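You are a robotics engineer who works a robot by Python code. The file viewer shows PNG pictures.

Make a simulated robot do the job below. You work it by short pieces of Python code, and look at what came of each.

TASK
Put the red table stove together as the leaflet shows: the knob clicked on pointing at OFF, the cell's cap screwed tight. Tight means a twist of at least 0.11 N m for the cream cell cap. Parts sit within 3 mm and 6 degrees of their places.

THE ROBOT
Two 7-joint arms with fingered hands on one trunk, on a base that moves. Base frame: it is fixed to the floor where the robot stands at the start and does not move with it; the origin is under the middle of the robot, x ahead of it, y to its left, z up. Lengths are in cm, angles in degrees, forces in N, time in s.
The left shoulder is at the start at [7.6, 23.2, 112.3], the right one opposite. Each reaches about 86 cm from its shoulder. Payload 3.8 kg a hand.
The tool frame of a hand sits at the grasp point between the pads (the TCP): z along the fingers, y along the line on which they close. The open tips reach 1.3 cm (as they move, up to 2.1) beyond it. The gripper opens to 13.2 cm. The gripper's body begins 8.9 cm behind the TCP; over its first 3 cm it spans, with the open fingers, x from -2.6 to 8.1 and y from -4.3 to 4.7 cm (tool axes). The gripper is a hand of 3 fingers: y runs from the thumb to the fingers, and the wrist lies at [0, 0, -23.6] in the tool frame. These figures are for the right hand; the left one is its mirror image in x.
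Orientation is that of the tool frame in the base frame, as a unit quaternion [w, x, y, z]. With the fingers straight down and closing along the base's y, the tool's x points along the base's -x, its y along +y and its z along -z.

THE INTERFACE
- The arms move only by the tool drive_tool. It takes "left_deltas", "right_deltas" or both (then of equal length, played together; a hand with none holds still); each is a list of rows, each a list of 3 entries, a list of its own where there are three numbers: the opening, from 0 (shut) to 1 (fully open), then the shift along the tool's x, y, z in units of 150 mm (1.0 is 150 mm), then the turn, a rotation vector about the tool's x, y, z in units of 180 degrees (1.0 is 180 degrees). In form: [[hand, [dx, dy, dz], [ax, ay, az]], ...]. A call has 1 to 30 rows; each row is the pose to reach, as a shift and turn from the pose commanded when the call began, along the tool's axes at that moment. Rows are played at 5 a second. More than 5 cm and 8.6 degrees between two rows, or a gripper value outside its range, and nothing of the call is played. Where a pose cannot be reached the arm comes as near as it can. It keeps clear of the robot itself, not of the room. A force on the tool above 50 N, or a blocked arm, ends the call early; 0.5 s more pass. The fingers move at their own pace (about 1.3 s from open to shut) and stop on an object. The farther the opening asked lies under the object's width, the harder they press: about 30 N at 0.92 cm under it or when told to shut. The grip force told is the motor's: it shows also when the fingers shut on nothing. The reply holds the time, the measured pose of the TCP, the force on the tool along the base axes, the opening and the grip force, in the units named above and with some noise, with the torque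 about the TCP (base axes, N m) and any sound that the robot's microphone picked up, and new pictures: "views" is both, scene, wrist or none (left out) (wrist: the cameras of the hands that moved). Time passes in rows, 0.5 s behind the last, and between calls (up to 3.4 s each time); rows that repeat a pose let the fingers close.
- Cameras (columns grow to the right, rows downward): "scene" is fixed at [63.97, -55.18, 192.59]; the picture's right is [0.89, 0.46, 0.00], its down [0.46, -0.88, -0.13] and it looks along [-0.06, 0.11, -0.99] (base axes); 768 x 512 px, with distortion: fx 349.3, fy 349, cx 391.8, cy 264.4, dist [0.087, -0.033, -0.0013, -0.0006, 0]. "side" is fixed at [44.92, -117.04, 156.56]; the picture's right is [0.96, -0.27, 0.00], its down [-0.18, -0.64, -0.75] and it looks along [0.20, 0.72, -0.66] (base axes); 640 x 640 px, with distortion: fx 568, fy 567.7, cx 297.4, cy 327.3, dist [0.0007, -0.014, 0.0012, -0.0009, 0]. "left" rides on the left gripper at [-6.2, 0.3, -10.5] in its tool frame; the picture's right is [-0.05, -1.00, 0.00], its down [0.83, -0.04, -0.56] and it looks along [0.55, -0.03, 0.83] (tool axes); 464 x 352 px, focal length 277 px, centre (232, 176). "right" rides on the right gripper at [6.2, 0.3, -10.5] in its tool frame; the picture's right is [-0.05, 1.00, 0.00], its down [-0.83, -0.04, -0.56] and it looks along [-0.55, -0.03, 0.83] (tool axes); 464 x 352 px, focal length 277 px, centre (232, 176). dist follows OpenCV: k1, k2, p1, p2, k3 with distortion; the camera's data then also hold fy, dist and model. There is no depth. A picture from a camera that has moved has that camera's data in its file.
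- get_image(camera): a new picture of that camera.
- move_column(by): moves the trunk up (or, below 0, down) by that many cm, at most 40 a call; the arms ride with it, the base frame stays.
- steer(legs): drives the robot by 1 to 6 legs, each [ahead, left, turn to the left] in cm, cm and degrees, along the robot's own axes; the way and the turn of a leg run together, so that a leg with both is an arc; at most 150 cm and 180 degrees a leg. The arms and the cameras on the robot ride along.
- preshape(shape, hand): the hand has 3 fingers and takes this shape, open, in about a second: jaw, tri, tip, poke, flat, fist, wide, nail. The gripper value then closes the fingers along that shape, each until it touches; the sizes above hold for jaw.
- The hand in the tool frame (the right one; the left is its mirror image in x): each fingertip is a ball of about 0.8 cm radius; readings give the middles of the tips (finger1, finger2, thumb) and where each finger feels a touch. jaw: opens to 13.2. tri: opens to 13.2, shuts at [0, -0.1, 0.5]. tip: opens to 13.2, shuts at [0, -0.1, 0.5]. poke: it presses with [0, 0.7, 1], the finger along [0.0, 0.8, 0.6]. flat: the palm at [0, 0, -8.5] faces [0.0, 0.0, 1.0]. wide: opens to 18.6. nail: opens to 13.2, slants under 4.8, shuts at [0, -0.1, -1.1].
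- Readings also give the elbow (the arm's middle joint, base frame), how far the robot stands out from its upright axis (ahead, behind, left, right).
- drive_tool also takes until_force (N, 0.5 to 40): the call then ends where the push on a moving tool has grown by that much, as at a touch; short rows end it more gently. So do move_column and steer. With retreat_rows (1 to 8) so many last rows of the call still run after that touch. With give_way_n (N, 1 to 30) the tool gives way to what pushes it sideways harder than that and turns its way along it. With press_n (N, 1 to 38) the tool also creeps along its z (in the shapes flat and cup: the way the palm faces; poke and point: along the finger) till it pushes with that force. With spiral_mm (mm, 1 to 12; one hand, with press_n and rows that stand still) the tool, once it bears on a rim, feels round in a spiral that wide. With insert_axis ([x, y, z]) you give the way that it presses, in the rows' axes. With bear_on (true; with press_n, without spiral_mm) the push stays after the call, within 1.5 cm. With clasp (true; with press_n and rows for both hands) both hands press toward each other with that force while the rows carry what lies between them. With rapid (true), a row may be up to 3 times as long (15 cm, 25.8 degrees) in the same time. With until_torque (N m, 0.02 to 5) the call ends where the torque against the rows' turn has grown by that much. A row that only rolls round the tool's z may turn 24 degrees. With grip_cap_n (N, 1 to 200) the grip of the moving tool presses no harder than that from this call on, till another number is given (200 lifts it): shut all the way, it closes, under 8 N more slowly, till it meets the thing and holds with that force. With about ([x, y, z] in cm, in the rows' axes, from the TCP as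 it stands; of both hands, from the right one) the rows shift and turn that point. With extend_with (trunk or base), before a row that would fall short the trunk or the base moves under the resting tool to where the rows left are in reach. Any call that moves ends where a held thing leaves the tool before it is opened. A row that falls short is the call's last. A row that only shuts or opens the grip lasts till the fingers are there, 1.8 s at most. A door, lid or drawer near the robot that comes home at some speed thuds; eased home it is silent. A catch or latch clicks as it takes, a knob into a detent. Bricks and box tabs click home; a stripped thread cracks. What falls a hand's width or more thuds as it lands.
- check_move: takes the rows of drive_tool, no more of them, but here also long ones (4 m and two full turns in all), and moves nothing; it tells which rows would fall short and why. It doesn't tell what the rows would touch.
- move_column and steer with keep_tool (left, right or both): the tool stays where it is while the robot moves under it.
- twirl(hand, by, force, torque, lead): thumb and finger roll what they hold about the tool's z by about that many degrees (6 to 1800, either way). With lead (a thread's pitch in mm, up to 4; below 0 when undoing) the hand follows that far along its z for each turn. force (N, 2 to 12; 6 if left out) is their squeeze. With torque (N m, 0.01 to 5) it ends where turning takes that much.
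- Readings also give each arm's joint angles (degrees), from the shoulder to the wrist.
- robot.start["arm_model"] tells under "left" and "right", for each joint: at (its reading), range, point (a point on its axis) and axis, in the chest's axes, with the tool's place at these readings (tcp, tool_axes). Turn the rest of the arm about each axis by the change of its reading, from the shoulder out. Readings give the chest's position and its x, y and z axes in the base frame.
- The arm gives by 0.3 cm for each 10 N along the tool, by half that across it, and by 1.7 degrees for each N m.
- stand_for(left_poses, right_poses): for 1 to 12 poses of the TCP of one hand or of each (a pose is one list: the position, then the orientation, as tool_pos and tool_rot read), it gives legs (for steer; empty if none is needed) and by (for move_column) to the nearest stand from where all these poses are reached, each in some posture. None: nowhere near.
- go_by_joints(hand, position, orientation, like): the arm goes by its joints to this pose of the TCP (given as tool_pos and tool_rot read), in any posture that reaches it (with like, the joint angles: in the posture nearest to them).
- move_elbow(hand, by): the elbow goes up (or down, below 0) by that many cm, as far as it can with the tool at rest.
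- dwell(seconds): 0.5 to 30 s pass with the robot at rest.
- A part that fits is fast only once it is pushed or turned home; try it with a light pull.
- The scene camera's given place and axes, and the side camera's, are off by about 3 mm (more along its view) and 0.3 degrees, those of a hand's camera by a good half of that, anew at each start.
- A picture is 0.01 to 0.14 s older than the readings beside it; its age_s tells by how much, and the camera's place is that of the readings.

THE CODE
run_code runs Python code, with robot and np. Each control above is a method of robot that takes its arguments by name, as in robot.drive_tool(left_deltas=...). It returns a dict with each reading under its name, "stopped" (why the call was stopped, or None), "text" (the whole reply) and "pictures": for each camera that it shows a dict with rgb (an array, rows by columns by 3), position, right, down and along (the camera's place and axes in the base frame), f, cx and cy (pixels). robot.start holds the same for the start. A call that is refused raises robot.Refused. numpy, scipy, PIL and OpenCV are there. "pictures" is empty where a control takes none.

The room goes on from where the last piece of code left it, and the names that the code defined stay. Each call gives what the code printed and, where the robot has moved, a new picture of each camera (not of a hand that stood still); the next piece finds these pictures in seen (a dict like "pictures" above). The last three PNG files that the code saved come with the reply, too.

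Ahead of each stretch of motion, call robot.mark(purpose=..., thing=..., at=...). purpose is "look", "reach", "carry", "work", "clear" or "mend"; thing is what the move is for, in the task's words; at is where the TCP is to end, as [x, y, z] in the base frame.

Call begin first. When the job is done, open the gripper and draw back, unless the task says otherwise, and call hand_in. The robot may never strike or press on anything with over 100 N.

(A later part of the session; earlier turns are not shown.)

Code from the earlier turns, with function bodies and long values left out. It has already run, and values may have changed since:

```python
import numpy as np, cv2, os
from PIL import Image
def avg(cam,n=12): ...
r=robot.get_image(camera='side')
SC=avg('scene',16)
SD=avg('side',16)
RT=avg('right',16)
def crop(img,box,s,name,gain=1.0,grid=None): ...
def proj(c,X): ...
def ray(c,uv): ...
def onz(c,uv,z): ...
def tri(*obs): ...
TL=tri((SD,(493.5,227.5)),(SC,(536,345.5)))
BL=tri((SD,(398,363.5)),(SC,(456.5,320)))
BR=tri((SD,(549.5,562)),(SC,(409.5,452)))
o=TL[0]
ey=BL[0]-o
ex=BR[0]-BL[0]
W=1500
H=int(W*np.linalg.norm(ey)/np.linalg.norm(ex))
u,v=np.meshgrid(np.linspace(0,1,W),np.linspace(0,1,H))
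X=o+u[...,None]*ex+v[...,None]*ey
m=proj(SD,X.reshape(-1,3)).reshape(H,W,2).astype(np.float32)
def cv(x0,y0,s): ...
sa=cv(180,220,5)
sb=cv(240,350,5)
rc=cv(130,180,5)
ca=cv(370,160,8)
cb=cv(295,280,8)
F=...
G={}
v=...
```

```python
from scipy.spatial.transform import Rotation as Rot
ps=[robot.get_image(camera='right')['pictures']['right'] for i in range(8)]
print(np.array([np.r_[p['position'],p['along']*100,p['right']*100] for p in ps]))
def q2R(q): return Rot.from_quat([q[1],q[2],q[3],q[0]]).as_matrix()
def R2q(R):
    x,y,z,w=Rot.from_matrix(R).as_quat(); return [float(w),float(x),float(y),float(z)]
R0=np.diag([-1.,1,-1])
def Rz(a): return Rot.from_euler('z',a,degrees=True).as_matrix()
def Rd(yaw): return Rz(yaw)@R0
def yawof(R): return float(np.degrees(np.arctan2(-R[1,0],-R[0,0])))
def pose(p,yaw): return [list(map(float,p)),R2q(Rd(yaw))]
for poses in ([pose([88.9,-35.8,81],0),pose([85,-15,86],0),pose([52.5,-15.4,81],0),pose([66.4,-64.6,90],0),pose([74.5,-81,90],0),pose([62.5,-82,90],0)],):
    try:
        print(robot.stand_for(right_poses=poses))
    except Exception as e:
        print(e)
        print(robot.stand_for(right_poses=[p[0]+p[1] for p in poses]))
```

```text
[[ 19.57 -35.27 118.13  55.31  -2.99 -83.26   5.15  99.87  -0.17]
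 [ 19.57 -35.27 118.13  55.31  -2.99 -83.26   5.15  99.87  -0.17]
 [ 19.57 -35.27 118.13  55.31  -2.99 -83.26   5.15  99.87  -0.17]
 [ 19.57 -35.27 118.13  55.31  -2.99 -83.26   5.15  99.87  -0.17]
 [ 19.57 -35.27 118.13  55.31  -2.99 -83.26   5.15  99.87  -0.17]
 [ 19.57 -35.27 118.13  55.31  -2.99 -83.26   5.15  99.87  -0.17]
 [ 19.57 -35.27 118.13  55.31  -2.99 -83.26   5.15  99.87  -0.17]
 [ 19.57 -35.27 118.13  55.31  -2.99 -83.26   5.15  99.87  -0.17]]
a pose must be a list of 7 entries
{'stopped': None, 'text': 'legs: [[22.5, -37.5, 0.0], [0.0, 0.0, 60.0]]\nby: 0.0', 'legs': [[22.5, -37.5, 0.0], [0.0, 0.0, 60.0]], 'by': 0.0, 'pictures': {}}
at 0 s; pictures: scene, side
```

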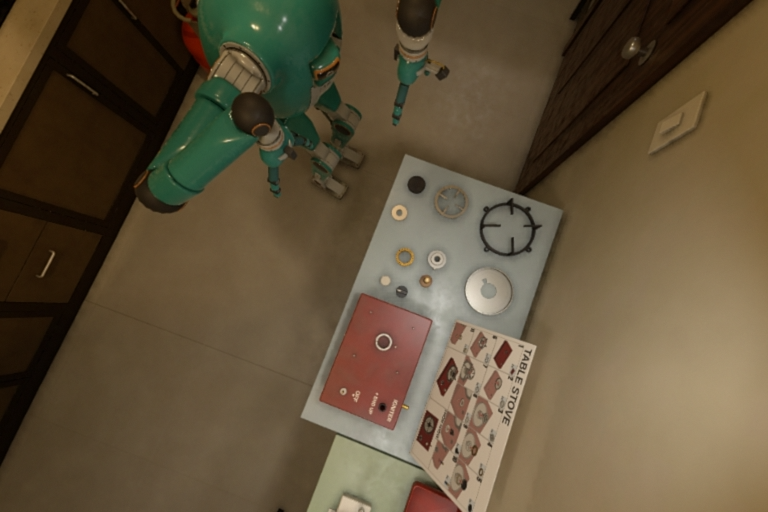

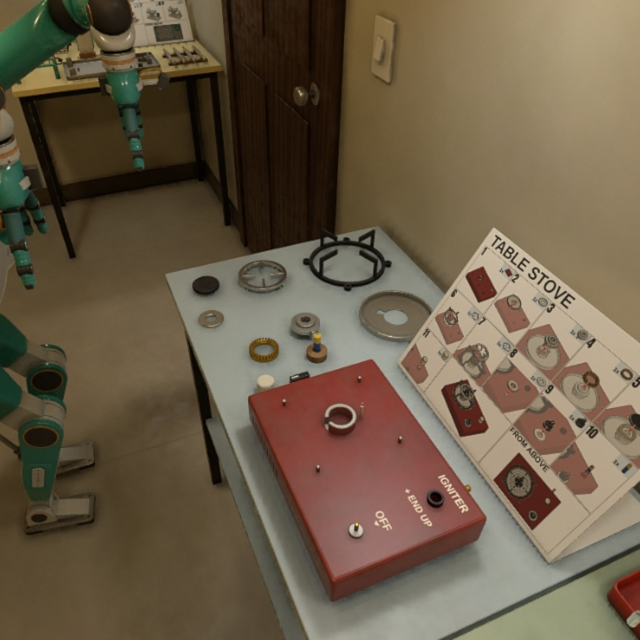

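```python
AM=robot.start['arm_model']
def fk(q,hand='right',full=False):
    m=AM[hand]; R=np.eye(3); t=np.zeros(3); pts=[]; axs=[]
    for i in range(7):
        p=np.array(m['point'][i]); a=np.array(m['axis'][i]); a=a/np.linalg.norm(a)
        pts.append(R@p+t); axs.append(R@a)
        Ri=Rot.from_rotvec(a*np.radians(q[i]-m['at'][i])).as_matrix()
        t=t+R@(p-Ri@p); R=R@Ri
    P=R@np.array(m['tcp'])+t; O=R@np.array(m['tool_axes']).T
    return (P,O,np.array(pts),np.array(axs)) if full else (P,O)
CH0=np.array(robot.start['chest position']); CR0=np.array(robot.start['chest axes']).T
P_,O_=fk(AM['right']['at']); print(CH0+CR0@P_, CR0@O_)
def ik(p,R,q0,ch,cr,hand='right',it=60):
    pt=cr.T@(np.array(p)-ch); Rt=cr.T@R; q=np.array(q0,float); rg=np.array(AM[hand]['range'])
    for k in range(it):
        P,O,pts,axs=fk(q,hand,True)
        e=np.r_[pt-P,Rot.from_matrix(Rt@O.T).as_rotvec()*20]
        if np.linalg.norm(e)<0.02: break
        J=np.vstack([np.cross(axs,P-pts).T,axs.T*20])
        free=np.ones(7)
        for _ in range(3):
            Jf=J*free; dq=np.degrees(Jf.T@np.linalg.solve(Jf@Jf.T+1*np.eye(6),e))
            bad=((q<=rg[:,0]+1.01)&(dq<0))|((q>=rg[:,1]-1.01)&(dq>0))
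            if not bad.any(): break
            free[bad]=0
        dq*=min(1,15/max(1e-9,np.abs(dq).max()))
        q=np.clip(q+dq,rg[:,0]+1,rg[:,1]-1)
    P,O,pts,axs=fk(q,hand,True)
    return q,float(np.linalg.norm(e)),ch+cr@pts[3]
def chest(x,y,h): return np.array([x,y,0])+Rz(h)@CH0, Rz(h)@CR0
T={'tray':[88.9,-35.8,82],'supp':[83,-16,86],'bcap':[52.5,-15.4,81],'bezel':[51.8,-26.3,81],'burner':[69.6,-34.7,82],'knob':[64,-49,82],'collar':[66.4,-64.6,90],'collarH':[66.4,-64.6,100],'tube':[74.5,-81,92],'stem':[62.5,-82,89]}
for st in [(26,-22,6.6),(27,-30,15)]:
    ch,cr=chest(*st); print(st)
    q=np.array(AM['right']['at']); p0=np.array([st[0],st[1],0])+Rz(st[2])@np.array([25.6,-35.6,107.5])
    for k,p in T.items():
        qq=q.copy()
        for s in np.linspace(0,1,12): qq,e,el=ik(p0+(np.array(p)-p0)*s,Rd(st[2]),qq,ch,cr)
        print(k,qq.round(0),round(e,2),el.round(0))
```

```text
[ 25.6  -35.61 107.48] [[-1.  0.  0.]
 [ 0.  1. -0.]
 [-0. -0. -1.]]
(26, -22, 6.6)
tray [-65. 146.  77.  89. -78.  53. 132.] 7.57 [ 60. -62. 117.]
supp [-54. 146.  80.  95. -83.  55. 162.] 22.16 [ 59. -61. 121.]
bcap [-65. 146.  91. 130. -85.  53. 171.] 16.16 [ 60. -62. 118.]
bezel [-46. 146.  61. 143. -84.  43. 171.] 8.21 [ 58. -61. 123.]
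burner [-65. 146.  80. 115. -87.  65. 159.] 0.89 [ 60. -62. 117.]
knob [-41. 124.  46. 130. -87.  57. 147.] 0.0 [ 50. -70. 122.]
collar [-27.  97.  49. 114. -82.  86. 113.] 0.0 [ 39. -77. 115.]
collarH [-23.  99.  63. 109. -75. 103. 113.] 0.0 [ 40. -76. 116.]
tube [-33. 114.  38.  67. -63.  79.  74.] 0.0 [ 46. -73. 120.]
stem [-26.  82.  53.  93. -90.  95.  81.] 0.0 [ 33. -78. 110.]
(27, -30, 15)
tray [-65. 146.  77.  91. -78.  56. 133.] 5.89 [ 66. -65. 117.]
supp [-54. 146.  78.  96. -82.  52. 161.] 20.78 [ 65. -64. 121.]
bcap [-65. 146.  92. 126. -84.  52. 171.] 20.18 [ 66. -64. 118.]
bezel [-65. 146.  79. 137. -86.  49. 171.] 9.9 [ 66. -65. 117.]
burner [-65. 146.  80. 120. -89.  64. 165.] 1.58 [ 66. -64. 117.]
knob [-41. 126.  47. 139. -92.  57. 159.] 0.0 [ 59. -74. 122.]
collar [-26.  86.  54. 130. -85.  94. 121.] 0.0 [ 44. -84. 111.]
collarH [-20.  90.  68. 124. -72. 109. 123.] 0.0 [ 46. -83. 113.]
tube [-26.  89.  54.  92. -86.  95.  86.] 0.0 [ 45. -84. 113.]
stem [-30.  65.  65. 113. -95. 105.  85.] 0.0 [ 34. -84. 105.]
at 0 s; pictures: none, as the robot has not moved
```

```python
rng=np.random.default_rng(0)
def margin(q,hand='right'):
    rg=np.array(AM[hand]['range']); return np.minimum(q-rg[:,0],rg[:,1]-q)
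def sols(p,R,ch,cr,hand='right',n=40):
    out=[]; rg=np.array(AM[hand]['range'])
    for i in range(n):
        q0=rg[:,0]+(rg[:,1]-rg[:,0])*rng.uniform(0.1,0.9,7)
        q,e,el=ik(p,R,q0,ch,cr,hand,40)
        if e<0.1: out.append((q,el))
    return out
st=(26,-25,6.6); ch,cr=chest(*st)
for k in ['tray','supp','bcap','collar','tube']:
    S=sols(T[k],Rd(6.6),ch,cr)
    S.sort(key=lambda s:(s[0][5]>0,s[0][0]))
    print(k)
    for q,el in S[::2]: print('  ',q.round(0),el.round(0),margin(q).min().round(0))
```

```text
tray
   [  79.   32.  -24.   70.   47. -111.  -58.] [ 65. -52.  97.] 4.0
   [  85.   40.  -42.   70.   64. -102.  -51.] [ 66. -55. 101.] 13.0
   [  92.  -13.   58.   70.  -50. -110. -112.] [ 61. -31.  97.] 5.0
   [ 106.  -17.   85.   71.  -71.  -97. -119.] [ 60. -27. 103.] 6.0
   [ 126.   46. -124.   70.  125.  -59.  -55.] [ 68. -52. 119.] 23.0
   [ 135.   -4.  146.   70. -115.  -64. -117.] [ 62. -29. 117.] 1.0
   [  79.   31.  -23.   70. -133.  111.  122.] [ 65. -52.  97.] 4.0
   [  90.   45.  -53.   70. -106.   95.  131.] [ 67. -56. 104.] 20.0
   [118. -16. 108.  71.  94.  85.  59.] [ 61. -26. 108.] 7.0
   [130.  -9. 133.  70.  76.  72.  60.] [ 62. -27. 114.] 14.0
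   [ 134.   38. -144.   70.  -32.   51.  114.] [ 67. -47. 123.] 3.0
supp
   [  93.   13.  -35.   62.   50. -111.  -39.] [ 66. -39. 101.] 4.0
   [  99.   20.  -50.   62.   66. -103.  -33.] [ 67. -41. 104.] 12.0
   [105.  24. -63.  62.  79. -95. -31.] [ 68. -42. 108.] 20.0
   [119.  27. -92.  62. 104. -79. -31.] [ 68. -41. 115.] 36.0
   [ 127.   26. -107.   62.  118.  -71.  -35.] [ 67. -40. 118.] 40.0
   [ 135.   21. -125.   62.  137.  -62.  -42.] [ 66. -37. 121.] 22.0
   [  94.   14.  -36.   62. -128.  110.  142.] [ 66. -39. 101.] 5.0
   [ 102.   22.  -58.   62. -106.   99.  148.] [ 68. -42. 106.] 16.0
   [114.  27. -82.  62. -84.  84. 150.] [ 68. -42. 112.] 22.0
   [ 131.   24. -117.   62.  -52.   66.  142.] [ 66. -39. 120.] 30.0
bcap
   [  83.   14.  -63.  119.   66. -113.   22.] [ 63. -41.  94.] 2.0
   [  84.   15.  -64.  119.   67. -111.   23.] [ 64. -41.  95.] 4.0
   [110.  23. -85. 120.  82. -82.  31.] [ 68. -40. 109.] 24.0
   [ 154.   12. -121.  119.  113.  -30.   23.] [ 58. -31. 130.] 16.0
   [  90.   18.  -69.  119. -108.  104. -154.] [ 66. -41.  98.] 11.0
   [ 105.   22.  -80.  120. -100.   88. -150.] [ 68. -41. 106.] 22.0
collar
   [-65. 103.  81. 117. 101. -77. -63.] [ 41. -78. 120.] 1.0
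   [-65. 103.  81. 117. 101. -77. -63.] [ 41. -78. 120.] 1.0
   [-27. 101.  49. 118. 100. -83. -61.] [ 41. -79. 117.] 26.0
   [  14.   81.   25.  120.   89. -108.  -59.] [ 42. -79. 105.] 7.0
   [  18.   77.   25.  120.   86. -113.  -59.] [ 43. -79. 102.] 2.0
   [ 26. 134. -26. 121. 123. -53. -74.] [ 43. -72. 130.] 13.0
   [ 102.    2.   87.  123.  -85. -112.  168.] [ 66. -37. 103.] 3.0
   [ 161.   32.  140.  122. -129.  -39. -171.] [ 59. -46. 136.] 1.0
   [-27. 101.  48. 118. -80.  84. 119.] [ 41. -79. 116.] 26.0
   [ 14. 146. -25. 120. -41.  42.  93.] [ 45. -66. 134.] 1.0
   [ 18.  76.  25. 120. -95. 114. 120.] [ 43. -79. 102.] 1.0
   [ 42. 126. -35. 121. -66.  62. 112.] [ 41. -75. 126.] 21.0
   [ 94. 118. -79. 123. -77.  74. 116.] [ 41. -78. 121.] 21.0
   [122.   4. 106. 123.  86.  89. -12.] [ 66. -35. 114.] 21.0
   [130.   7. 113. 123.  82.  80. -11.] [ 66. -35. 119.] 21.0
   [162.  34. 140. 122.  48.  38.  11.] [ 58. -46. 136.] 7.0
   [ 164.  124. -142.  122.  -88.   88.  118.] [ 40. -79. 114.] 5.0
tube
   [-65. 112.  76.  73. 110. -81. -99.] [ 45. -77. 119.] 1.0
   [ 28. 108. -14.  78. 108. -84. -97.] [ 45. -78. 118.] 31.0
   [ 58. 110. -46.  80. 110. -82. -98.] [ 45. -78. 119.] 33.0
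   [ 138.  110. -127.   80.  107.  -81.  -98.] [ 45. -77. 120.] 20.0
   [-65. 112.  76.  73. -70.  81.  81.] [ 45. -77. 119.] 1.0
   [-16. 146. -24.  75.  -7.  57.  50.] [ 53. -66. 129.] 1.0
   [-14. 113.  21.  75. -65.  79.  80.] [ 45. -77. 120.] 34.0
   [ 22.  98.   5.  78. -84.  94.  85.] [ 45. -79. 113.] 21.0
   [ 24.  94.   8.  78. -89.  98.  85.] [ 45. -79. 111.] 17.0
   [ 67. 110. -55.  80. -70.  81.  82.] [ 45. -78. 119.] 34.0
   [ 95.  33.  84.  81. 109. 114.   2.] [ 67. -54. 104.] 1.0
   [ 95.  33.  84.  81. 109. 113.   2.] [ 68. -54. 105.] 2.0
   [107.  33.  95.  81.  95. 101.  -0.] [ 68. -52. 110.] 14.0
   [114.  34. 102.  81.  87.  93.  -1.] [ 68. -52. 114.] 22.0
   [ 155.  109. -144.   79.  -73.   80.   82.] [ 45. -77. 120.] 3.0
at 0 s; pictures: none, as the robot has not moved
```

```python
crop(SD['f32'],(0,280,260,640),3,'a.png',2.0,20)
crop(SC['f32'],(240,60,440,260),5,'b.png',2.0,20)
print(tri((SD,(94,510)),(SC,(344,192))), tri((SD,(94,455)),(SC,(361,160))))
for uv in [(165.5,274),(367,638)]: print(onz(SD,uv,79.8))
print(onz(SC,(301,417),79.8))
```

```text
(array([ 9.24, -8.37, -2.61]), [0.62, 0.62]) (array([ 9.29, 12.87, -2.37]), [0.87, 0.87])
[44.46 -7.21 79.8 ]
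[ 60.93 -92.61  79.8 ]
[ 54.4  -96.36  79.8 ]
at 0 s; pictures: a.png, b.png
```

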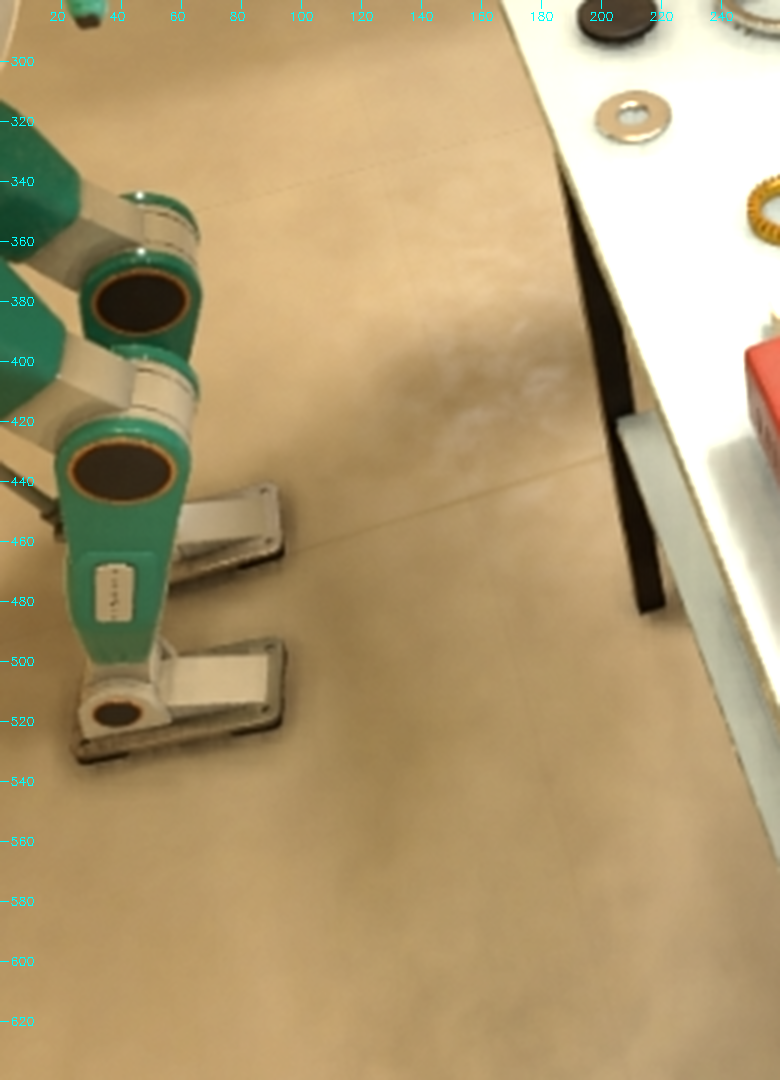

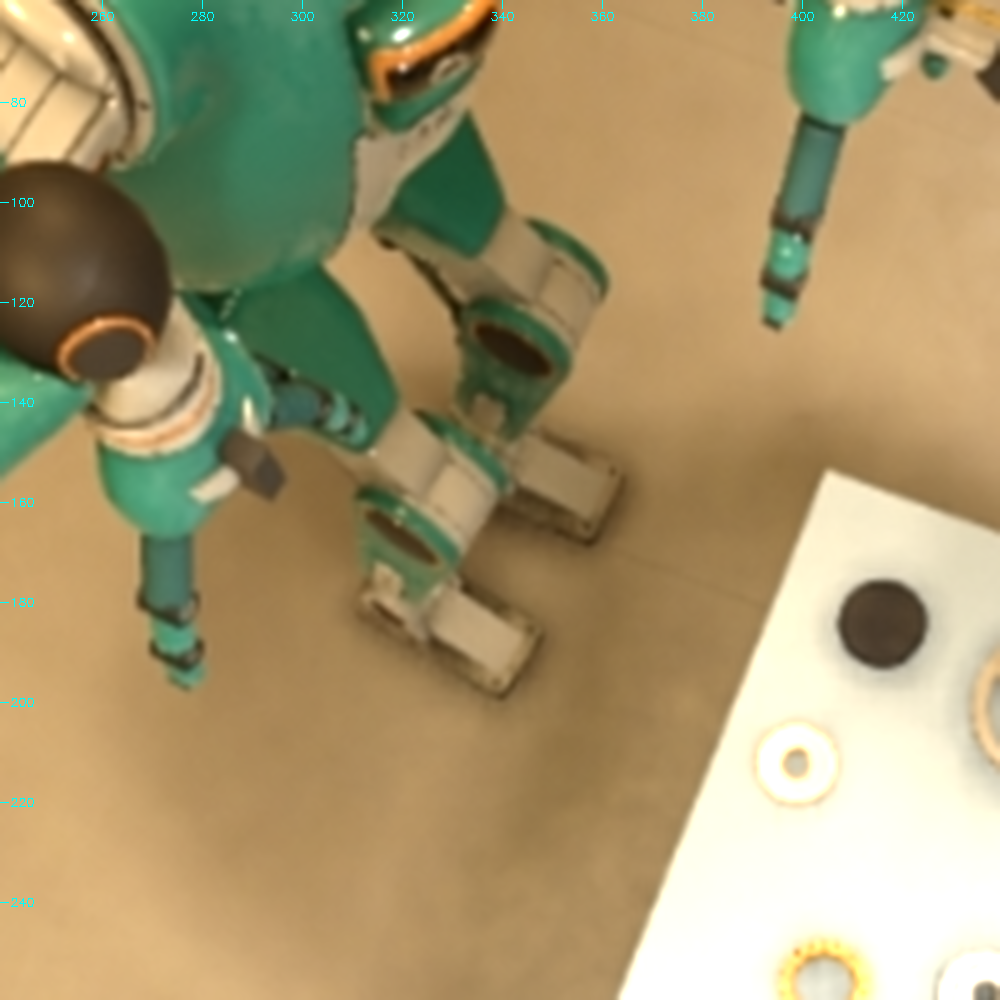

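```python
from scipy.spatial.transform import Slerp
print(tri((SD,(63,420)),(SC,(335,163))))
CMD={h:[np.array(robot.start[h+'_tool_pos'],float),Rd(0)] for h in ('left','right')}
OPEN={'left':1.0,'right':1.0}
LOG=[]; LAST=robot.start
def mkrows(h,poses):
    p0,Rc=CMD[h]; rows=[]
    for p,R,o in poses:
        rows.append([float(np.clip(o,0,1)),[float(v) for v in Rc.T@(np.array(p)-p0)/15.0],[float(v) for v in Rot.from_matrix(Rc.T@R).as_rotvec()/np.pi]])
    return rows
def path(h,pts,yaw=None,op=None,step=4.0,ang=8.0,yspan=(0,1),ospan=(0,1),rnd=4.0,nmin=1,ease=True):
    """rounded polyline from the commanded pose through pts; yaw is absolute and unwrapped from YAW[h]"""
    p0,Rc=CMD[h]; P=[p0]+[np.array(p,float) for p in pts]; D=[P[0]]
    for i in range(1,len(P)-1):
        a,b,c=P[i-1],P[i],P[i+1]
        r1=min(rnd,np.linalg.norm(b-a)*(0.9 if i==1 else 0.5)); r2=min(rnd,np.linalg.norm(c-b)*(0.9 if i==len(P)-2 else 0.5))
        s=b+(a-b)/np.linalg.norm(a-b)*r1; e=b+(c-b)/np.linalg.norm(c-b)*r2
        for t in np.linspace(0,1,12): D.append((1-t)**2*s+2*t*(1-t)*b+t*t*e)
    D.append(P[-1]); D=np.array(D); L=np.r_[0,np.cumsum(np.linalg.norm(np.diff(D,axis=0),axis=1)+1e-9)]
    y0=yawof(Rc)
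    if yaw is None: dy=0
    else:
        y0+=360*round((YAW[h]-y0)/360); dy=yaw-y0
    tilt=Rot.from_matrix(Rc@Rd(y0).T).as_rotvec()
    o0=OPEN[h]; o1=o0 if op is None else op
    for n in range(nmin,200):
        t=np.arange(0,n+1)/n
        if ease and n>=4:
            v=np.minimum(1,np.minimum((np.arange(n)+1)/2.5,(n-np.arange(n))/2.5)); s=np.r_[0,np.cumsum(v)]/v.sum()
        else: s=t
        pos=np.stack([np.interp(s*L[-1],L,D[:,k]) for k in range(3)],1)
        fy=np.clip((t-yspan[0])/(yspan[1]-yspan[0]),0,1); fo=np.clip((t-ospan[0])/(ospan[1]-ospan[0]),0,1)
        if np.diff(s).max()*L[-1]<=step+1e-6 and np.abs(np.diff(fy)*dy).max()<=ang: break
    out=[]
    for i in range(1,n+1):
        k=(1-t[i]) if yaw is not None else 1
        out.append((pos[i],Rot.from_rotvec(tilt*k).as_matrix()@Rd(y0+dy*fy[i]),o0+(o1-o0)*fo[i]))
    return out
YAW={'left':0.,'right':0.}
def meas(r,h='right'): return np.array(r[h+'_tool_pos'],float),q2R(r[h+'_tool_rot'])
def show(r,h='right'):
    p,R=meas(r,h)
    print('t',r.get('time_s'),'stop',r['stopped'],'| pos',p,'yaw %.1f'%yawof(R),'zaxis',(R[:,2]*57.3)[:2],'| dev',p-CMD[h][0],'| F',r[h+'_contact_force'],'T',r[h+'_wrist_torque'],'| w',r[h+'_width'],'grip',r[h+'_finger_force'])
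    print('   q',r[h+'_joint angles'],'tips',r[h+'_fingertips'])
    known=('time_s','left_','right_','trunk travel','robot x','stands out','chest ')
    for l in r['text'].split('\n'):
        if not l.startswith(known) or 'touch' in l: print('   >',l)
def setyaw(h):
    y=yawof(CMD[h][1]); YAW[h]=y+360*round((YAW[h]-y)/360)
def sync(r,h='right'):
    CMD[h]=list(meas(r,h)); setyaw(h)
def drive(poses,h='right',resync=False,quiet=False,**kw):
    global LAST
    assert len(poses)<=30,len(poses)
    r=robot.drive_tool(**{h+'_deltas':mkrows(h,poses)},**kw); LAST=r; LOG.append(r)
    for p,R,o in poses:
        y=yawof(R); YAW[h]=y+360*round((YAW[h]-y)/360)
    CMD[h]=[np.array(poses[-1][0],float),poses[-1][1]]; OPEN[h]=poses[-1][2]
    if not quiet: show(r,h)
    if r['stopped'] or resync: sync(r,h)
    return r
def check(poses,h='right'):
    r=robot.check_move(**{h+'_deltas':mkrows(h,poses)}); print(len(poses),'rows:',r['text']); return r
pl=path('left',[[36,18,108],[24,30,105]],yaw=0,rnd=12)
check(pl,'left')
```

```text
(array([11.45, -8.78, 40.64]), [0.47, 0.47])
13 rows: every row is in reach
left fingertips at the last pose, as now bent (base frame): [[25.2, 37.3, 104.5], [22.8, 37.3, 104.5], [24.0, 22.4, 104.6]]
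at 0 s; pictures: scene, side
```

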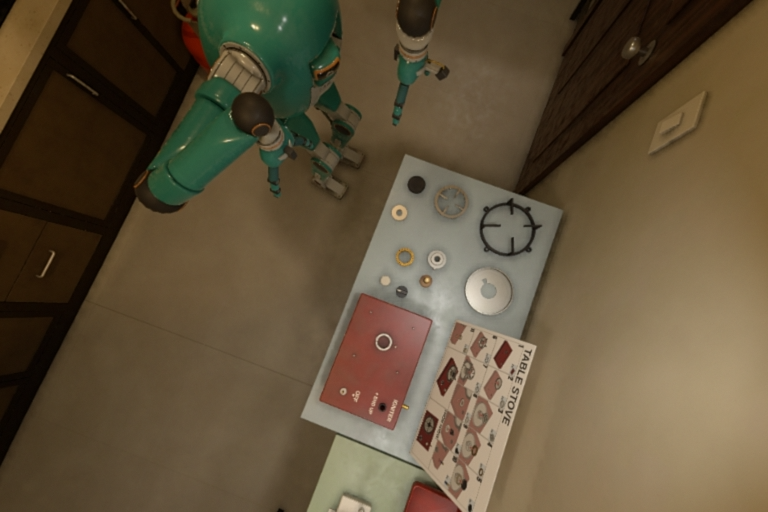

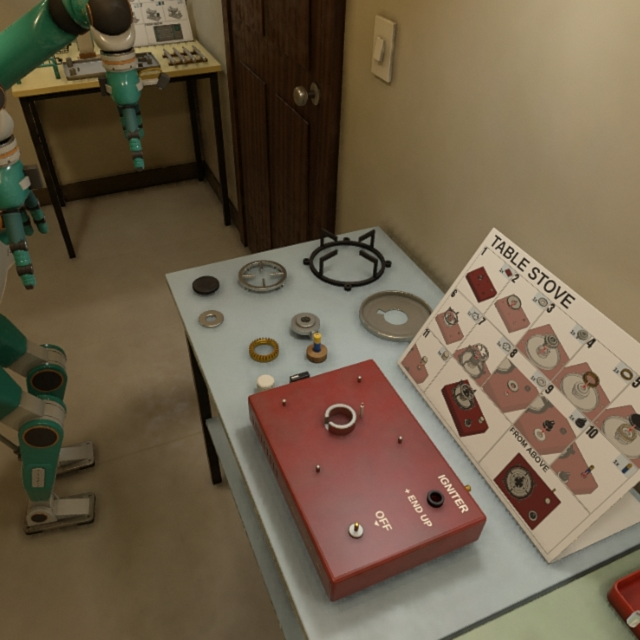

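```python
RT['r']=robot.start
robot.mark(purpose='clear',thing='idle left hand, out of the work area',at=[24,30,105])
r=drive(pl,'left')
robot.mark(purpose='reach',thing='drip tray',at=[53,-55,107.6])
r=robot.steer(legs=[[19.8,-25.8,10]]); LOG.append(r); LAST=r
print(r['text'])
sync(r,'right'); sync(r,'left')
```

```text
t 3.8 stop None | pos [ 23.94  29.87 104.98] yaw -0.1 zaxis [-0.   -0.11] | dev [-0.06 -0.13 -0.02] | F [0.7, 0.0, 0.1] T [0.01, 0.01, -0.01] | w 13.19 grip 0.1
   q [93.7, 122.0, -31.5, 143.9, -44.0, 95.2, -33.7] tips [[-1.14, 7.35, 0.56], [1.29, 7.41, 0.5], [-0.01, -7.53, 0.38]]
   > left joints allow a turn about the tool's z of: [140.0, -220.0]
time_s: 10.8
left_tool_pos: [39.13, 11.45, 105.09]
left_tool_rot: [0.0, -0.084, 0.997, -0.001]
left_contact_force: [0.6, 0.1, 0.0]
left_wrist_torque: [0.0, 0.0, -0.02]
left_width: 13.19
left_finger_force: 0.1
left_shape: jaw
left_fingertips: [[-1.14, 7.35, 0.56], [1.29, 7.41, 0.5], [-0.01, -7.53, 0.38]]
left_joint angles: [93.8, 122.0, -31.6, 143.8, -44.0, 95.2, -33.8]
left_elbow: [17.32, 31.31, 123.84]
right_tool_pos: [51.61, -52.93, 107.52]
right_tool_rot: [0.0, -0.082, 0.997, 0.0]
right_contact_force: [0.1, 0.0, -0.1]
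right_wrist_torque: [0.01, 0.0, 0.01]
right_width: 13.19
right_finger_force: 0.0
right_shape: jaw
right_fingertips: [[1.12, 7.39, 0.53], [-1.17, 7.32, 0.47], [-0.06, -7.46, 0.4]]
right_joint angles: [-7.6, 99.5, 74.7, 129.3, -52.3, 115.3, 144.6]
right_elbow: [38.0, -75.02, 117.0]
trunk travel left (down, up): [-40.3, 7.9]
robot x, y, heading: [20.39, -21.93, 9.3]
stands out: [32.7, 28.0, 60.7, 62.7]
chest position: [23.54, -21.55, 110.37]
chest axes: [[0.9051, 0.151, -0.3975], [-0.1646, 0.9864, 0.0], [0.3921, 0.0654, 0.9176]]
stops so far: 1
stopped in leg 1: the robot was blocked (the scanner: something stands in the base's way); the commanded pose is now the measured one
at 11 s; pictures: scene, right, left, side
```

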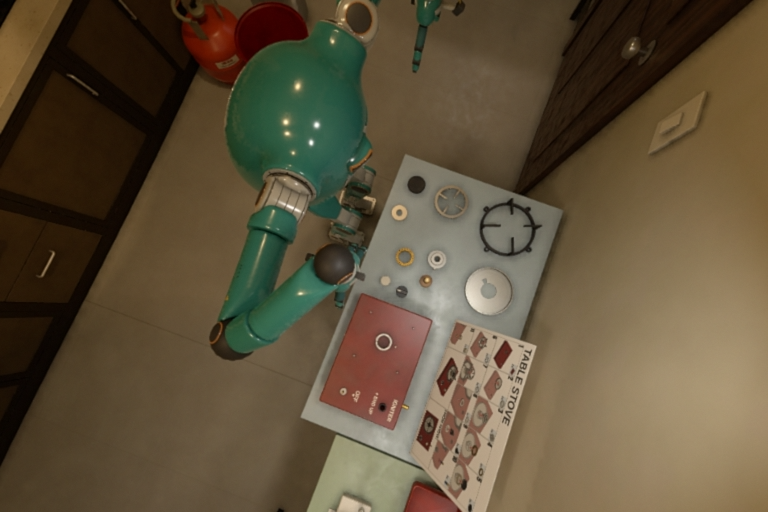

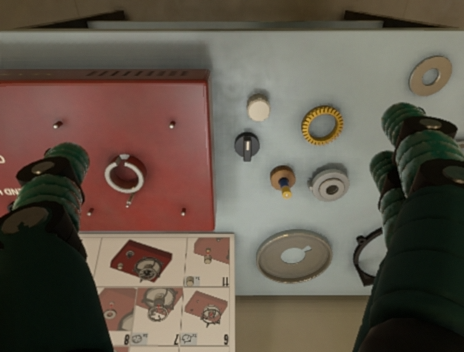

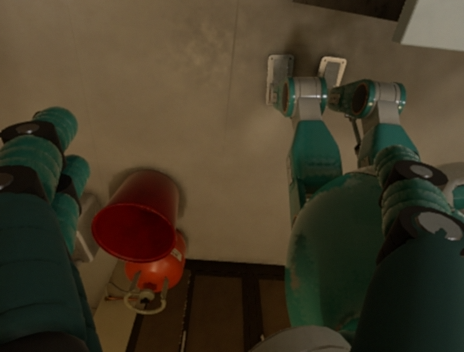

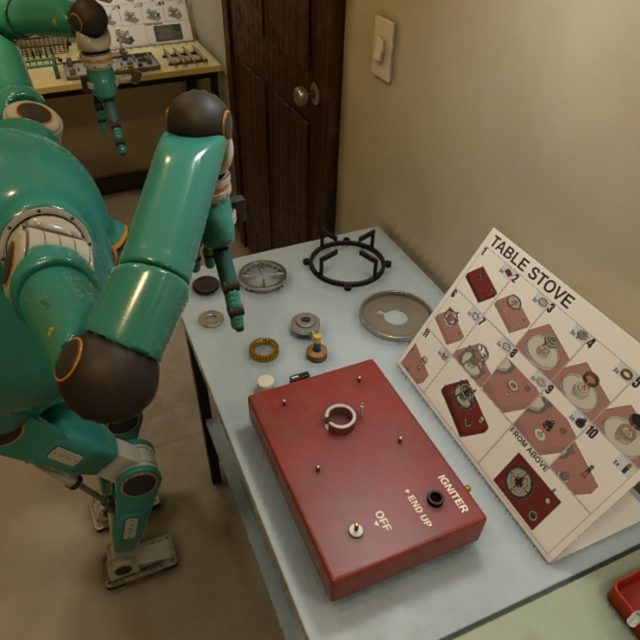

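```python
V={}
def snap(name,cam='right',n=8):
    c=avg(cam,n); c['r']=LAST; c['cmd']=[CMD['right'][0].copy(),CMD['right'][1].copy()]; V[name]=c; return c
V['0']=RT
c=snap('1')
p,R=meas(LAST); print(R.T@(c['position']-p), R.T@c['along'],R.T@c['right'])
p,R=meas(robot.start); print(R.T@(RT['position']-p), R.T@RT['along'],R.T@RT['right'])
crop(c['f32'],(30,100,220,240),7,'a.png',1.4,10)
crop(c['f32'],(220,80,380,300),6,'b.png',1.4,10)
crop(c['f32'],(80,225,250,352),7,'c.png',1.4,10)
```

```text
[  6.16   0.37 -10.57] [-0.55 -0.03  0.83] [-0.05  1.   -0.  ]
[  5.98   0.4  -10.54] [-0.55 -0.03  0.83] [-0.05  1.    0.  ]
at 11 s; pictures: a.png, b.png, c.png
```

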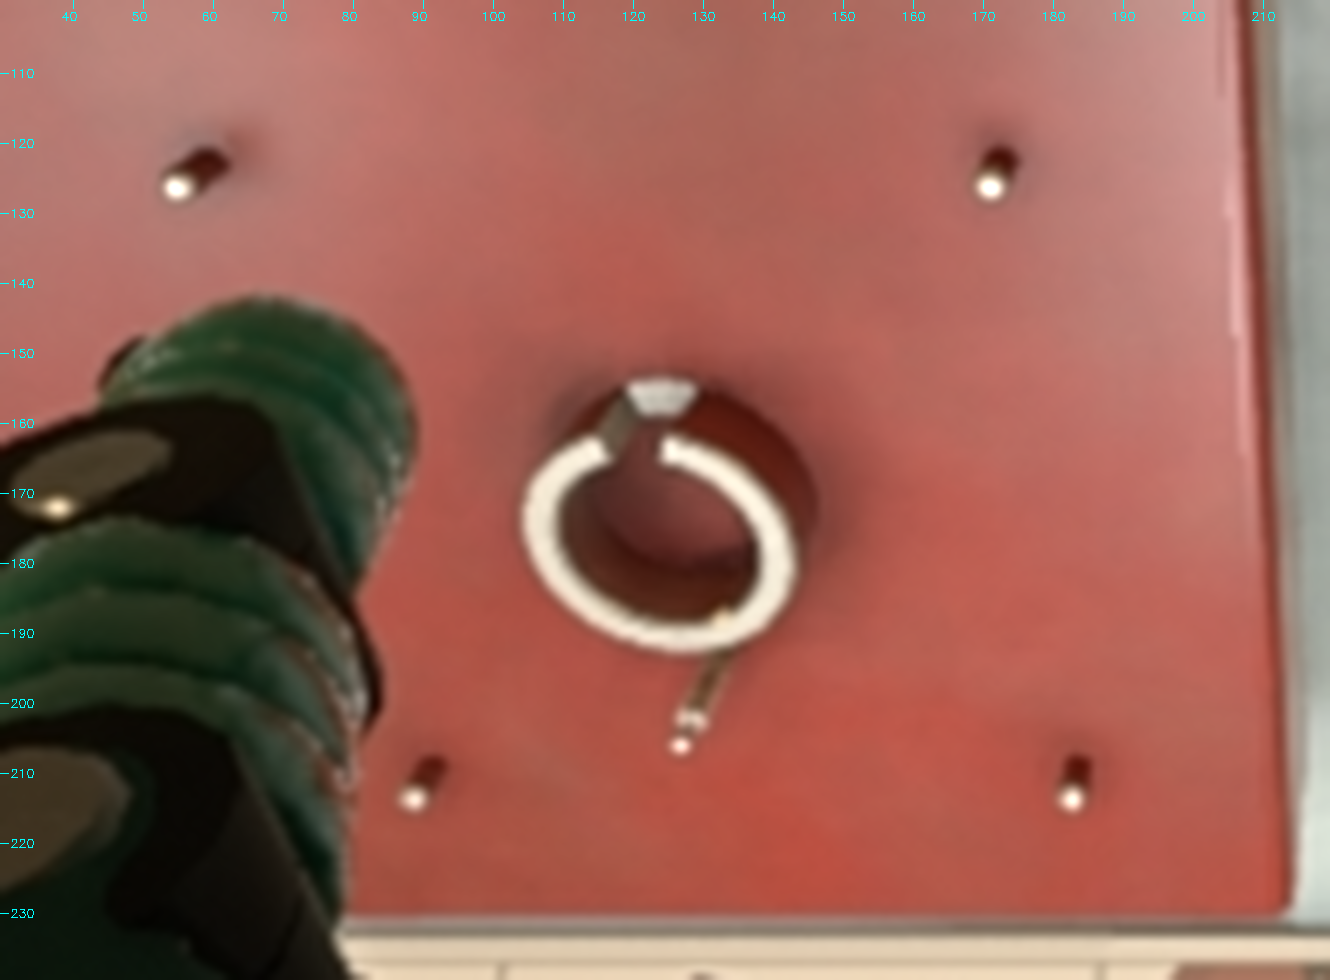

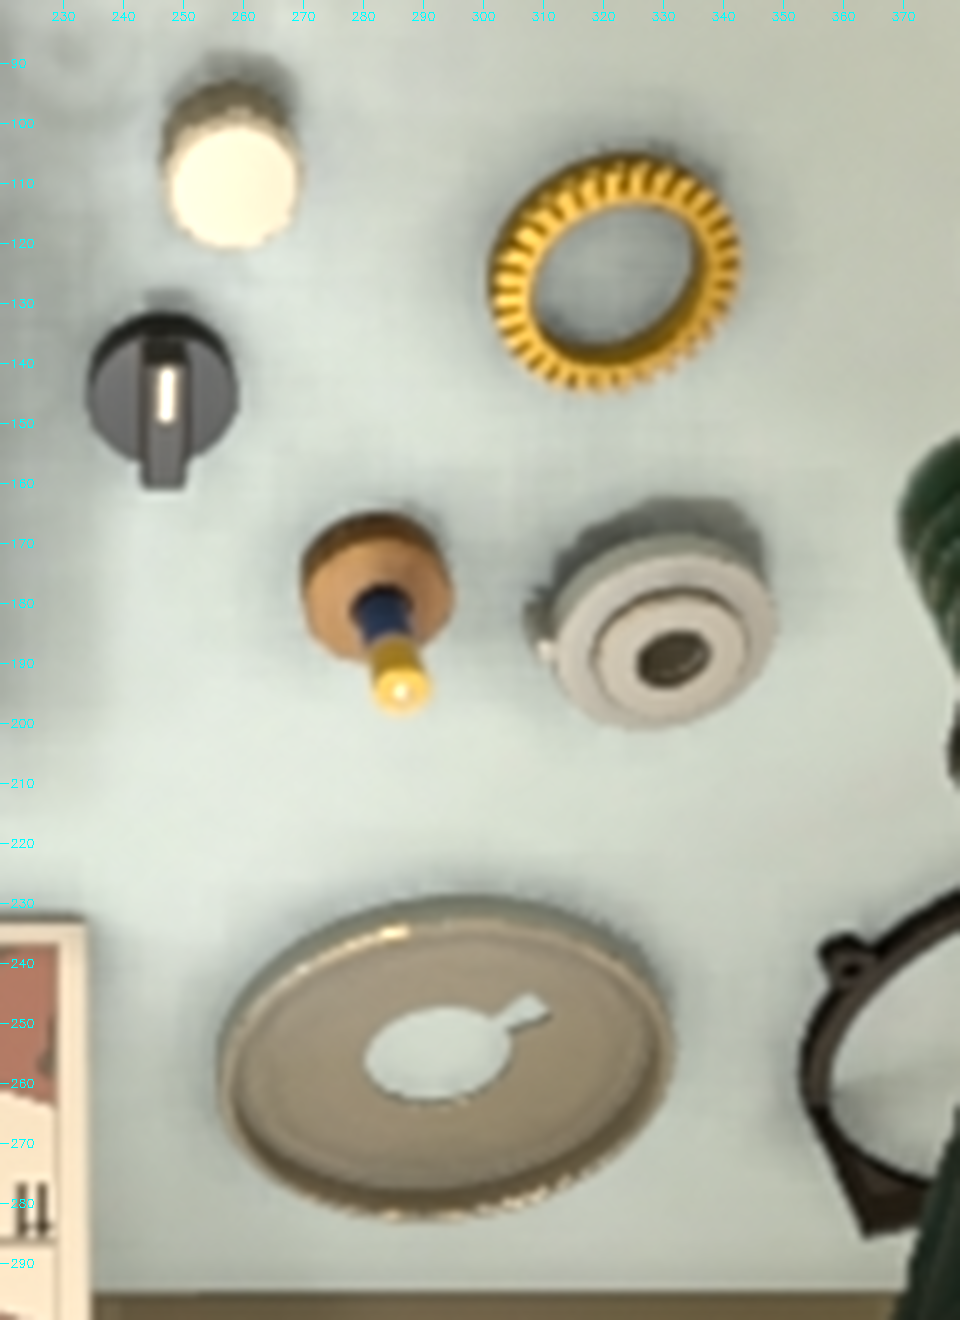

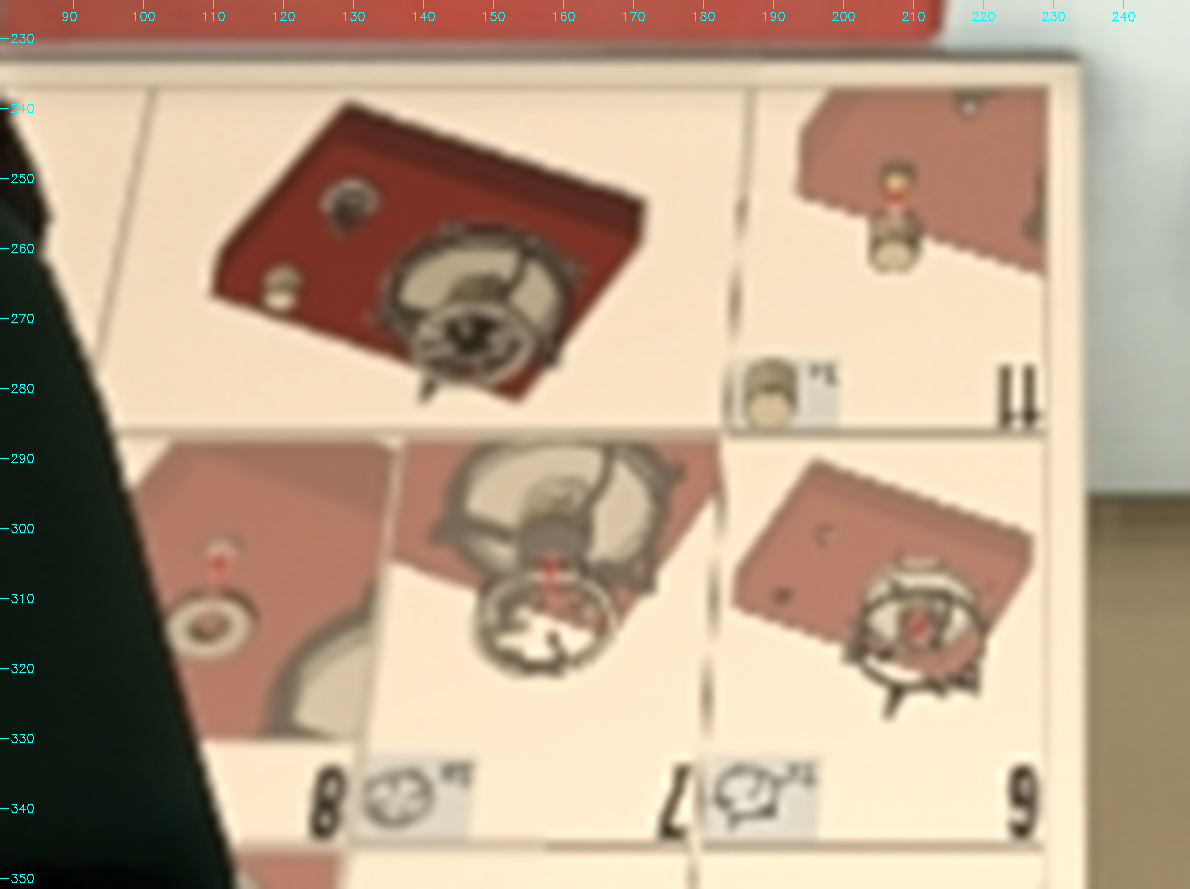

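```python
from scipy.optimize import least_squares
from scipy.ndimage import map_coordinates, gaussian_filter
V['SC']=SC; V['SD']=SD
name_of={id(SC):'SC',id(SD):'SD',id(RT):'0'}
OBS={}   # feature -> {view:(u,v)}  (edge convention)
for k,v in F.items():
    if k in('c1','c2','c3','c4','tablec','tablec2','plus','off','armtip1','armtip2','armtip3','armtip4','armout3','armout4','crown','reducer'): continue
    OBS[k]={name_of[id(c)]:uv for c,uv in v}
a=cv(30,100,7); b=cv(220,80,6)
for k,uv in {'pin4':a(177,187),'pin1':a(991,186),'pin2':a(1072,798),'pin3':a(414,798),'electrode':a(680,745),'collar':a(661,545),
  'capcream':b(233,188),'knobmark':b(167,395),'celltop':b(401,691),'burner':b(674,659),'trayhole':b(438,1054),'traynotch':b(528,1011),'eyeB':b(849,968)}.items(): OBS[k]['1']=uv
def adj(c,d,hand=False):
    c=dict(c); A=np.stack([c['right'],c['down'],c['along']],1); U,_,Vt=np.linalg.svd(A); A=U@Vt
    c['position']=np.array(c['position'])+A@d[:3]
    A=A@Rot.from_rotvec(np.radians(d[3:6])).as_matrix()
    c['right'],c['down'],c['along']=A[:,0],A[:,1],A[:,2]; return c
CAL={'SC':np.zeros(6),'SD':np.zeros(6),'H':np.zeros(6)}; DV={}
def cam(n): 
    if n.startswith('SC'): return adj(V[n],CAL['SC'])
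    if n.startswith('SD'): return adj(V[n],CAL['SD'])
    return adj(V[n],CAL['H']+DV.get(n,np.zeros(6)))
def bundle(verbose=True,sig=0.35,zfix={}):
    ks=[k for k in OBS if len(OBS[k])>=2]; hv=sorted({n for k in ks for n in OBS[k] if n[0]!='S'})
    X0=np.array([tri(*[(cam(n),uv) for n,uv in OBS[k].items()])[0] for k in ks])
    x0=np.r_[CAL['SC'],CAL['SD'],CAL['H'],np.zeros(6*len(hv)),X0.ravel()]
    allv=sorted({n for k in ks for n in OBS[k]})
    idx={n:[i for i,k in enumerate(ks) if n in OBS[k]] for n in allv}; uvs={n:np.array([OBS[ks[i]][n] for i in idx[n]]) for n in allv}
    def res(x):
        CAL['SC'],CAL['SD'],CAL['H']=x[:6],x[6:12],x[12:18]
        for i,n in enumerate(hv): DV[n]=x[18+6*i:24+6*i]
        X=x[18+6*len(hv):].reshape(-1,3)
        r=[x[:6]/[.3,.3,.5,.3,.3,.3],x[6:12]/[.3,.3,.5,.3,.3,.3],x[12:18]/[.17,.17,.25,.2,.2,.17],x[18:18+6*len(hv)]/np.tile([PN,PN,PN,AN,AN,AN],len(hv))]
        for n in allv: r.append(((proj(cam(n),X[idx[n]])-uvs[n])/(sig if n[0]=='S' else sig*1.3)).ravel())
        for k,(z,s) in zfix.items(): r.append([(X[ks.index(k),2]-z)/s])
        return np.concatenate(r)
    s=least_squares(res,x0,loss='soft_l1',f_scale=2); res(s.x)
    X=s.x[18+6*len(hv):].reshape(-1,3)
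    for k,x in zip(ks,X):
        G[k]=x
        if verbose: print(k,x,{n:round(float(np.linalg.norm(proj(cam(n),x)[0]-uv)),1) for n,uv in OBS[k].items()})
    print(CAL,{n:DV[n] for n in hv})
PN,AN=0.07,0.07
bundle()
```

```text
blackcap [ 52.62 -15.42  80.77] {'SD': 0.0, 'SC': 0.1, '0': 0.1}
bezel [ 51.95 -26.34  80.21] {'SD': 0.1, 'SC': 0.3, '0': 0.2}
burner [ 69.74 -34.79  82.73] {'SD': 0.1, 'SC': 0.1, '0': 0.3, '1': 0.2}
celltop [ 69.74 -42.51  85.25] {'SD': 0.4, 'SC': 0.1, '0': 0.3, '1': 0.3}
capcream [ 58.39 -48.44  82.26] {'SD': 0.0, 'SC': 0.2, '0': 0.1, '1': 0.1}
knobmark [ 63.56 -49.23  82.61] {'SD': 0.2, 'SC': 0.2, '0': 0.5, '1': 0.2}
trayhole [ 89.05 -35.94  79.82] {'SD': 0.1, 'SC': 0.2, '0': 0.1, '1': 0.3}
traynotch [ 86.42 -33.57  79.94] {'SD': 0.3, 'SC': 0.2, '0': 0.3, '1': 0.1}
eyeA [ 76.66 -12.25  80.44] {'SD': 0.1, 'SC': 0.1, '0': 0.1}
eyeB [ 82.59 -24.11  80.44] {'SD': 0.1, 'SC': 0.3, '0': 0.7, '1': 0.6}
eyeC [ 94.51 -18.2   80.46] {'SD': 0.2, 'SC': 0.2}
eyeD [88.6  -6.29 80.61] {'SD': 0.0, 'SC': 0.0}
pin1 [ 59.12 -59.02  88.33] {'SD': 0.1, 'SC': 0.3, '1': 0.1}
pin2 [ 72.36 -57.48  88.3 ] {'SD': 0.2, 'SC': 0.1, '1': 0.2}
pin3 [ 73.88 -70.72  88.34] {'SD': 0.1, 'SC': 0.1, '1': 0.3}
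pin4 [ 60.61 -72.27  88.39] {'SD': 0.0, 'SC': 0.1, '1': 0.1}
collar [ 66.48 -64.88  88.99] {'SD': 0.2, 'SC': 0.0, '1': 0.2}
electrode [ 70.07 -64.48  90.28] {'SD': 0.2, 'SC': 0.2, '1': 0.2}
stemtop [ 62.67 -82.3   88.86] {'SD': 0.1, 'SC': 0.3}
boss [ 62.61 -82.49  87.7 ] {'SD': 0.1, 'SC': 0.2}
tube [ 74.57 -81.09  87.95] {'SD': 0.1, 'SC': 0.2}
{'SC': array([-0.01,  0.06, -0.01, -0.2 ,  0.06,  0.01]), 'SD': array([ 0.07, -0.1 ,  0.21, -0.17, -0.02,  0.02]), 'H': array([-0.01, -0.05, -0.05, -0.05,  0.09,  0.04])} {'0': array([ 0.01,  0.01, -0.02, -0.01,  0.02,  0.02]), '1': array([-0.01, -0.02,  0.01,  0.01, -0.01, -0.01])}
at 11 s; pictures: none, as the robot has not moved
```

```python
def circ(c,r,n=90,a0=0,a1=360):
    t=np.radians(np.linspace(a0,a1,n,endpoint=(a1-a0)!=360)); return np.array(c,float)+r*np.stack([np.cos(t),np.sin(t),0*t],1)
def edges(c,P3,w=2.0,thr=4,ch=None,sign=0):
    uv=proj(c,P3); T=np.gradient(uv,axis=0); N=np.stack([T[:,1],-T[:,0]],1); N/=np.linalg.norm(N,axis=1)[:,None]+1e-9
    cen=uv.mean(0); 
    if np.mean(np.sum(N*(uv-cen),1))<0: N=-N
    s=np.arange(-w-0.5,w+0.51,0.125); pts=uv[:,None]+s[None,:,None]*N[:,None]-0.5
    im=c['f32']
    prof=np.stack([map_coordinates(im[...,k],[pts[...,1],pts[...,0]],order=3,mode='nearest') for k in range(3)],-1)
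    g=(prof[:,8:]-prof[:,:-8]); sm=s[4:-4]
    if ch is None and sign==0: m=np.linalg.norm(g,axis=-1)/1.73
    else:
        m=g@np.array(ch if ch is not None else [1/3]*3); m=m*sign if sign else np.abs(m)
    j=m.argmax(1); ok=(m.max(1)>thr)&(j>0)&(j<len(sm)-1)&(uv[:,0]>2)&(uv[:,1]>2)&(uv[:,0]<im.shape[1]-2)&(uv[:,1]<im.shape[0]-2)
    return uv+sm[j][:,None]*N,N,ok
def fitc(specs,c0,r0,fixz=False,fixr=False,ws=(2.5,1.5,1.0),verbose=True,**kw):
    """specs: list of (camera,a0,a1)"""
    x=np.r_[c0,r0].astype(float); fr=np.array([1,1,not fixz,not fixr],bool)
    for w in ws:
        E=[]
        for c,a0,a1 in specs:
            n=max(8,int((a1-a0)/4)); e,N,ok=edges(c,circ(x[:3],x[3],n,a0,a1),w,**kw); E.append((c,a0,a1,n,e,N,ok))
        def res(y):
            z=x.copy(); z[fr]=y
            return np.concatenate([np.sum((proj(c,circ(z[:3],z[3],n,a0,a1))-e)*N,1)[ok] for c,a0,a1,n,e,N,ok in E])
        s=least_squares(res,x[fr],loss='cauchy',f_scale=0.3); x[fr]=s.x
    if verbose: print('circle',x,'n',len(s.fun),'med',np.median(np.abs(s.fun)).round(2))
    return x
def over(c,curves,name=None,box=None,s=None,gain=1.3,pts=[],pad=12,size=700):
    if box is None:
        uv=np.vstack([proj(c,q) for q in curves]); H,W=c['f32'].shape[:2]
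        box=(max(0,int(uv[:,0].min()-pad)),max(0,int(uv[:,1].min()-pad)),min(W,int(uv[:,0].max()+pad)),min(H,int(uv[:,1].max()+pad)))
    x0,y0,x1,y1=box
    if s is None: s=max(1,int(size/max(x1-x0,y1-y0)))
    im=cv2.resize(c['f32'][y0:y1,x0:x1],None,fx=s,fy=s,interpolation=cv2.INTER_LANCZOS4); im=np.clip(im*gain,0,255).astype(np.uint8).copy()
    cols=[(0,255,255),(255,0,255),(0,255,0),(255,255,0),(60,120,255),(255,128,0)]
    for i,q in enumerate(curves):
        for u,v in (proj(c,q)-[x0,y0])*s: cv2.circle(im,(int(u),int(v)),1,cols[i%6],-1)
    for p in pts:
        u,v=(proj(c,p)[0]-[x0,y0])*s; cv2.drawMarker(im,(int(u),int(v)),(0,255,0),cv2.MARKER_CROSS,10,1)
    cv2.putText(im,'%d,%d x%d'%(x0,y0,s),(4,14),0,0.5,(0,255,255),1)
    if name: Image.fromarray(im).save(name)
    return im
def side_by(ims,name):
    H=max(i.shape[0] for i in ims); Image.fromarray(np.hstack([np.pad(i,((0,H-i.shape[0]),(0,4),(0,0))) for i in ims])).save(name)
c0,c1,sc,sd=cam('0'),cam('1'),cam('SC'),cam('SD')
allc=[(c,0,360) for c in (c0,c1,sc,sd)]
h=fitc(allc,G['trayhole'],2.6)
co=fitc([(c,-150,160) for c in (c1,sc,sd)],G['collar'],2.45,ws=(1.5,1,1))
ci=fitc([(c,-150,160) for c in (c1,sc,sd)],G['collar'],1.85,ws=(1.5,1,1))
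rim=fitc([(c0,-80,80),(c1,-60,100),(sd,20,150),(sc,0,360)],[89.05,-35.94,80.9],7.7)
bot=fitc([(c0,130,230),(c1,150,250),(sd,190,270)],[89.05,-35.94,79.7],7.7,fixz=True)
side_by([over(c,[circ(h[:3],h[3]),circ(rim[:3],rim[3]),circ(bot[:3],bot[3])]) for c in (c1,sd)],'a.png')
side_by([over(c,[circ(co[:3],co[3]),circ(ci[:3],ci[3]),circ([co[0],co[1],87.1],co[3])]) for c in (c1,sd)],'b.png')
```

```text
circle [ 89.01 -35.99  79.77   2.4 ] n 347 med 0.26
circle [ 66.48 -64.89  89.03   2.37] n 231 med 0.12
circle [ 66.48 -64.89  89.01   1.81] n 231 med 0.12
circle [ 89.11 -35.93  80.8    7.61] n 158 med 0.2
circle [ 89.1  -35.99  79.7    7.58] n 69 med 0.13
at 11 s; pictures: a.png, b.png
```

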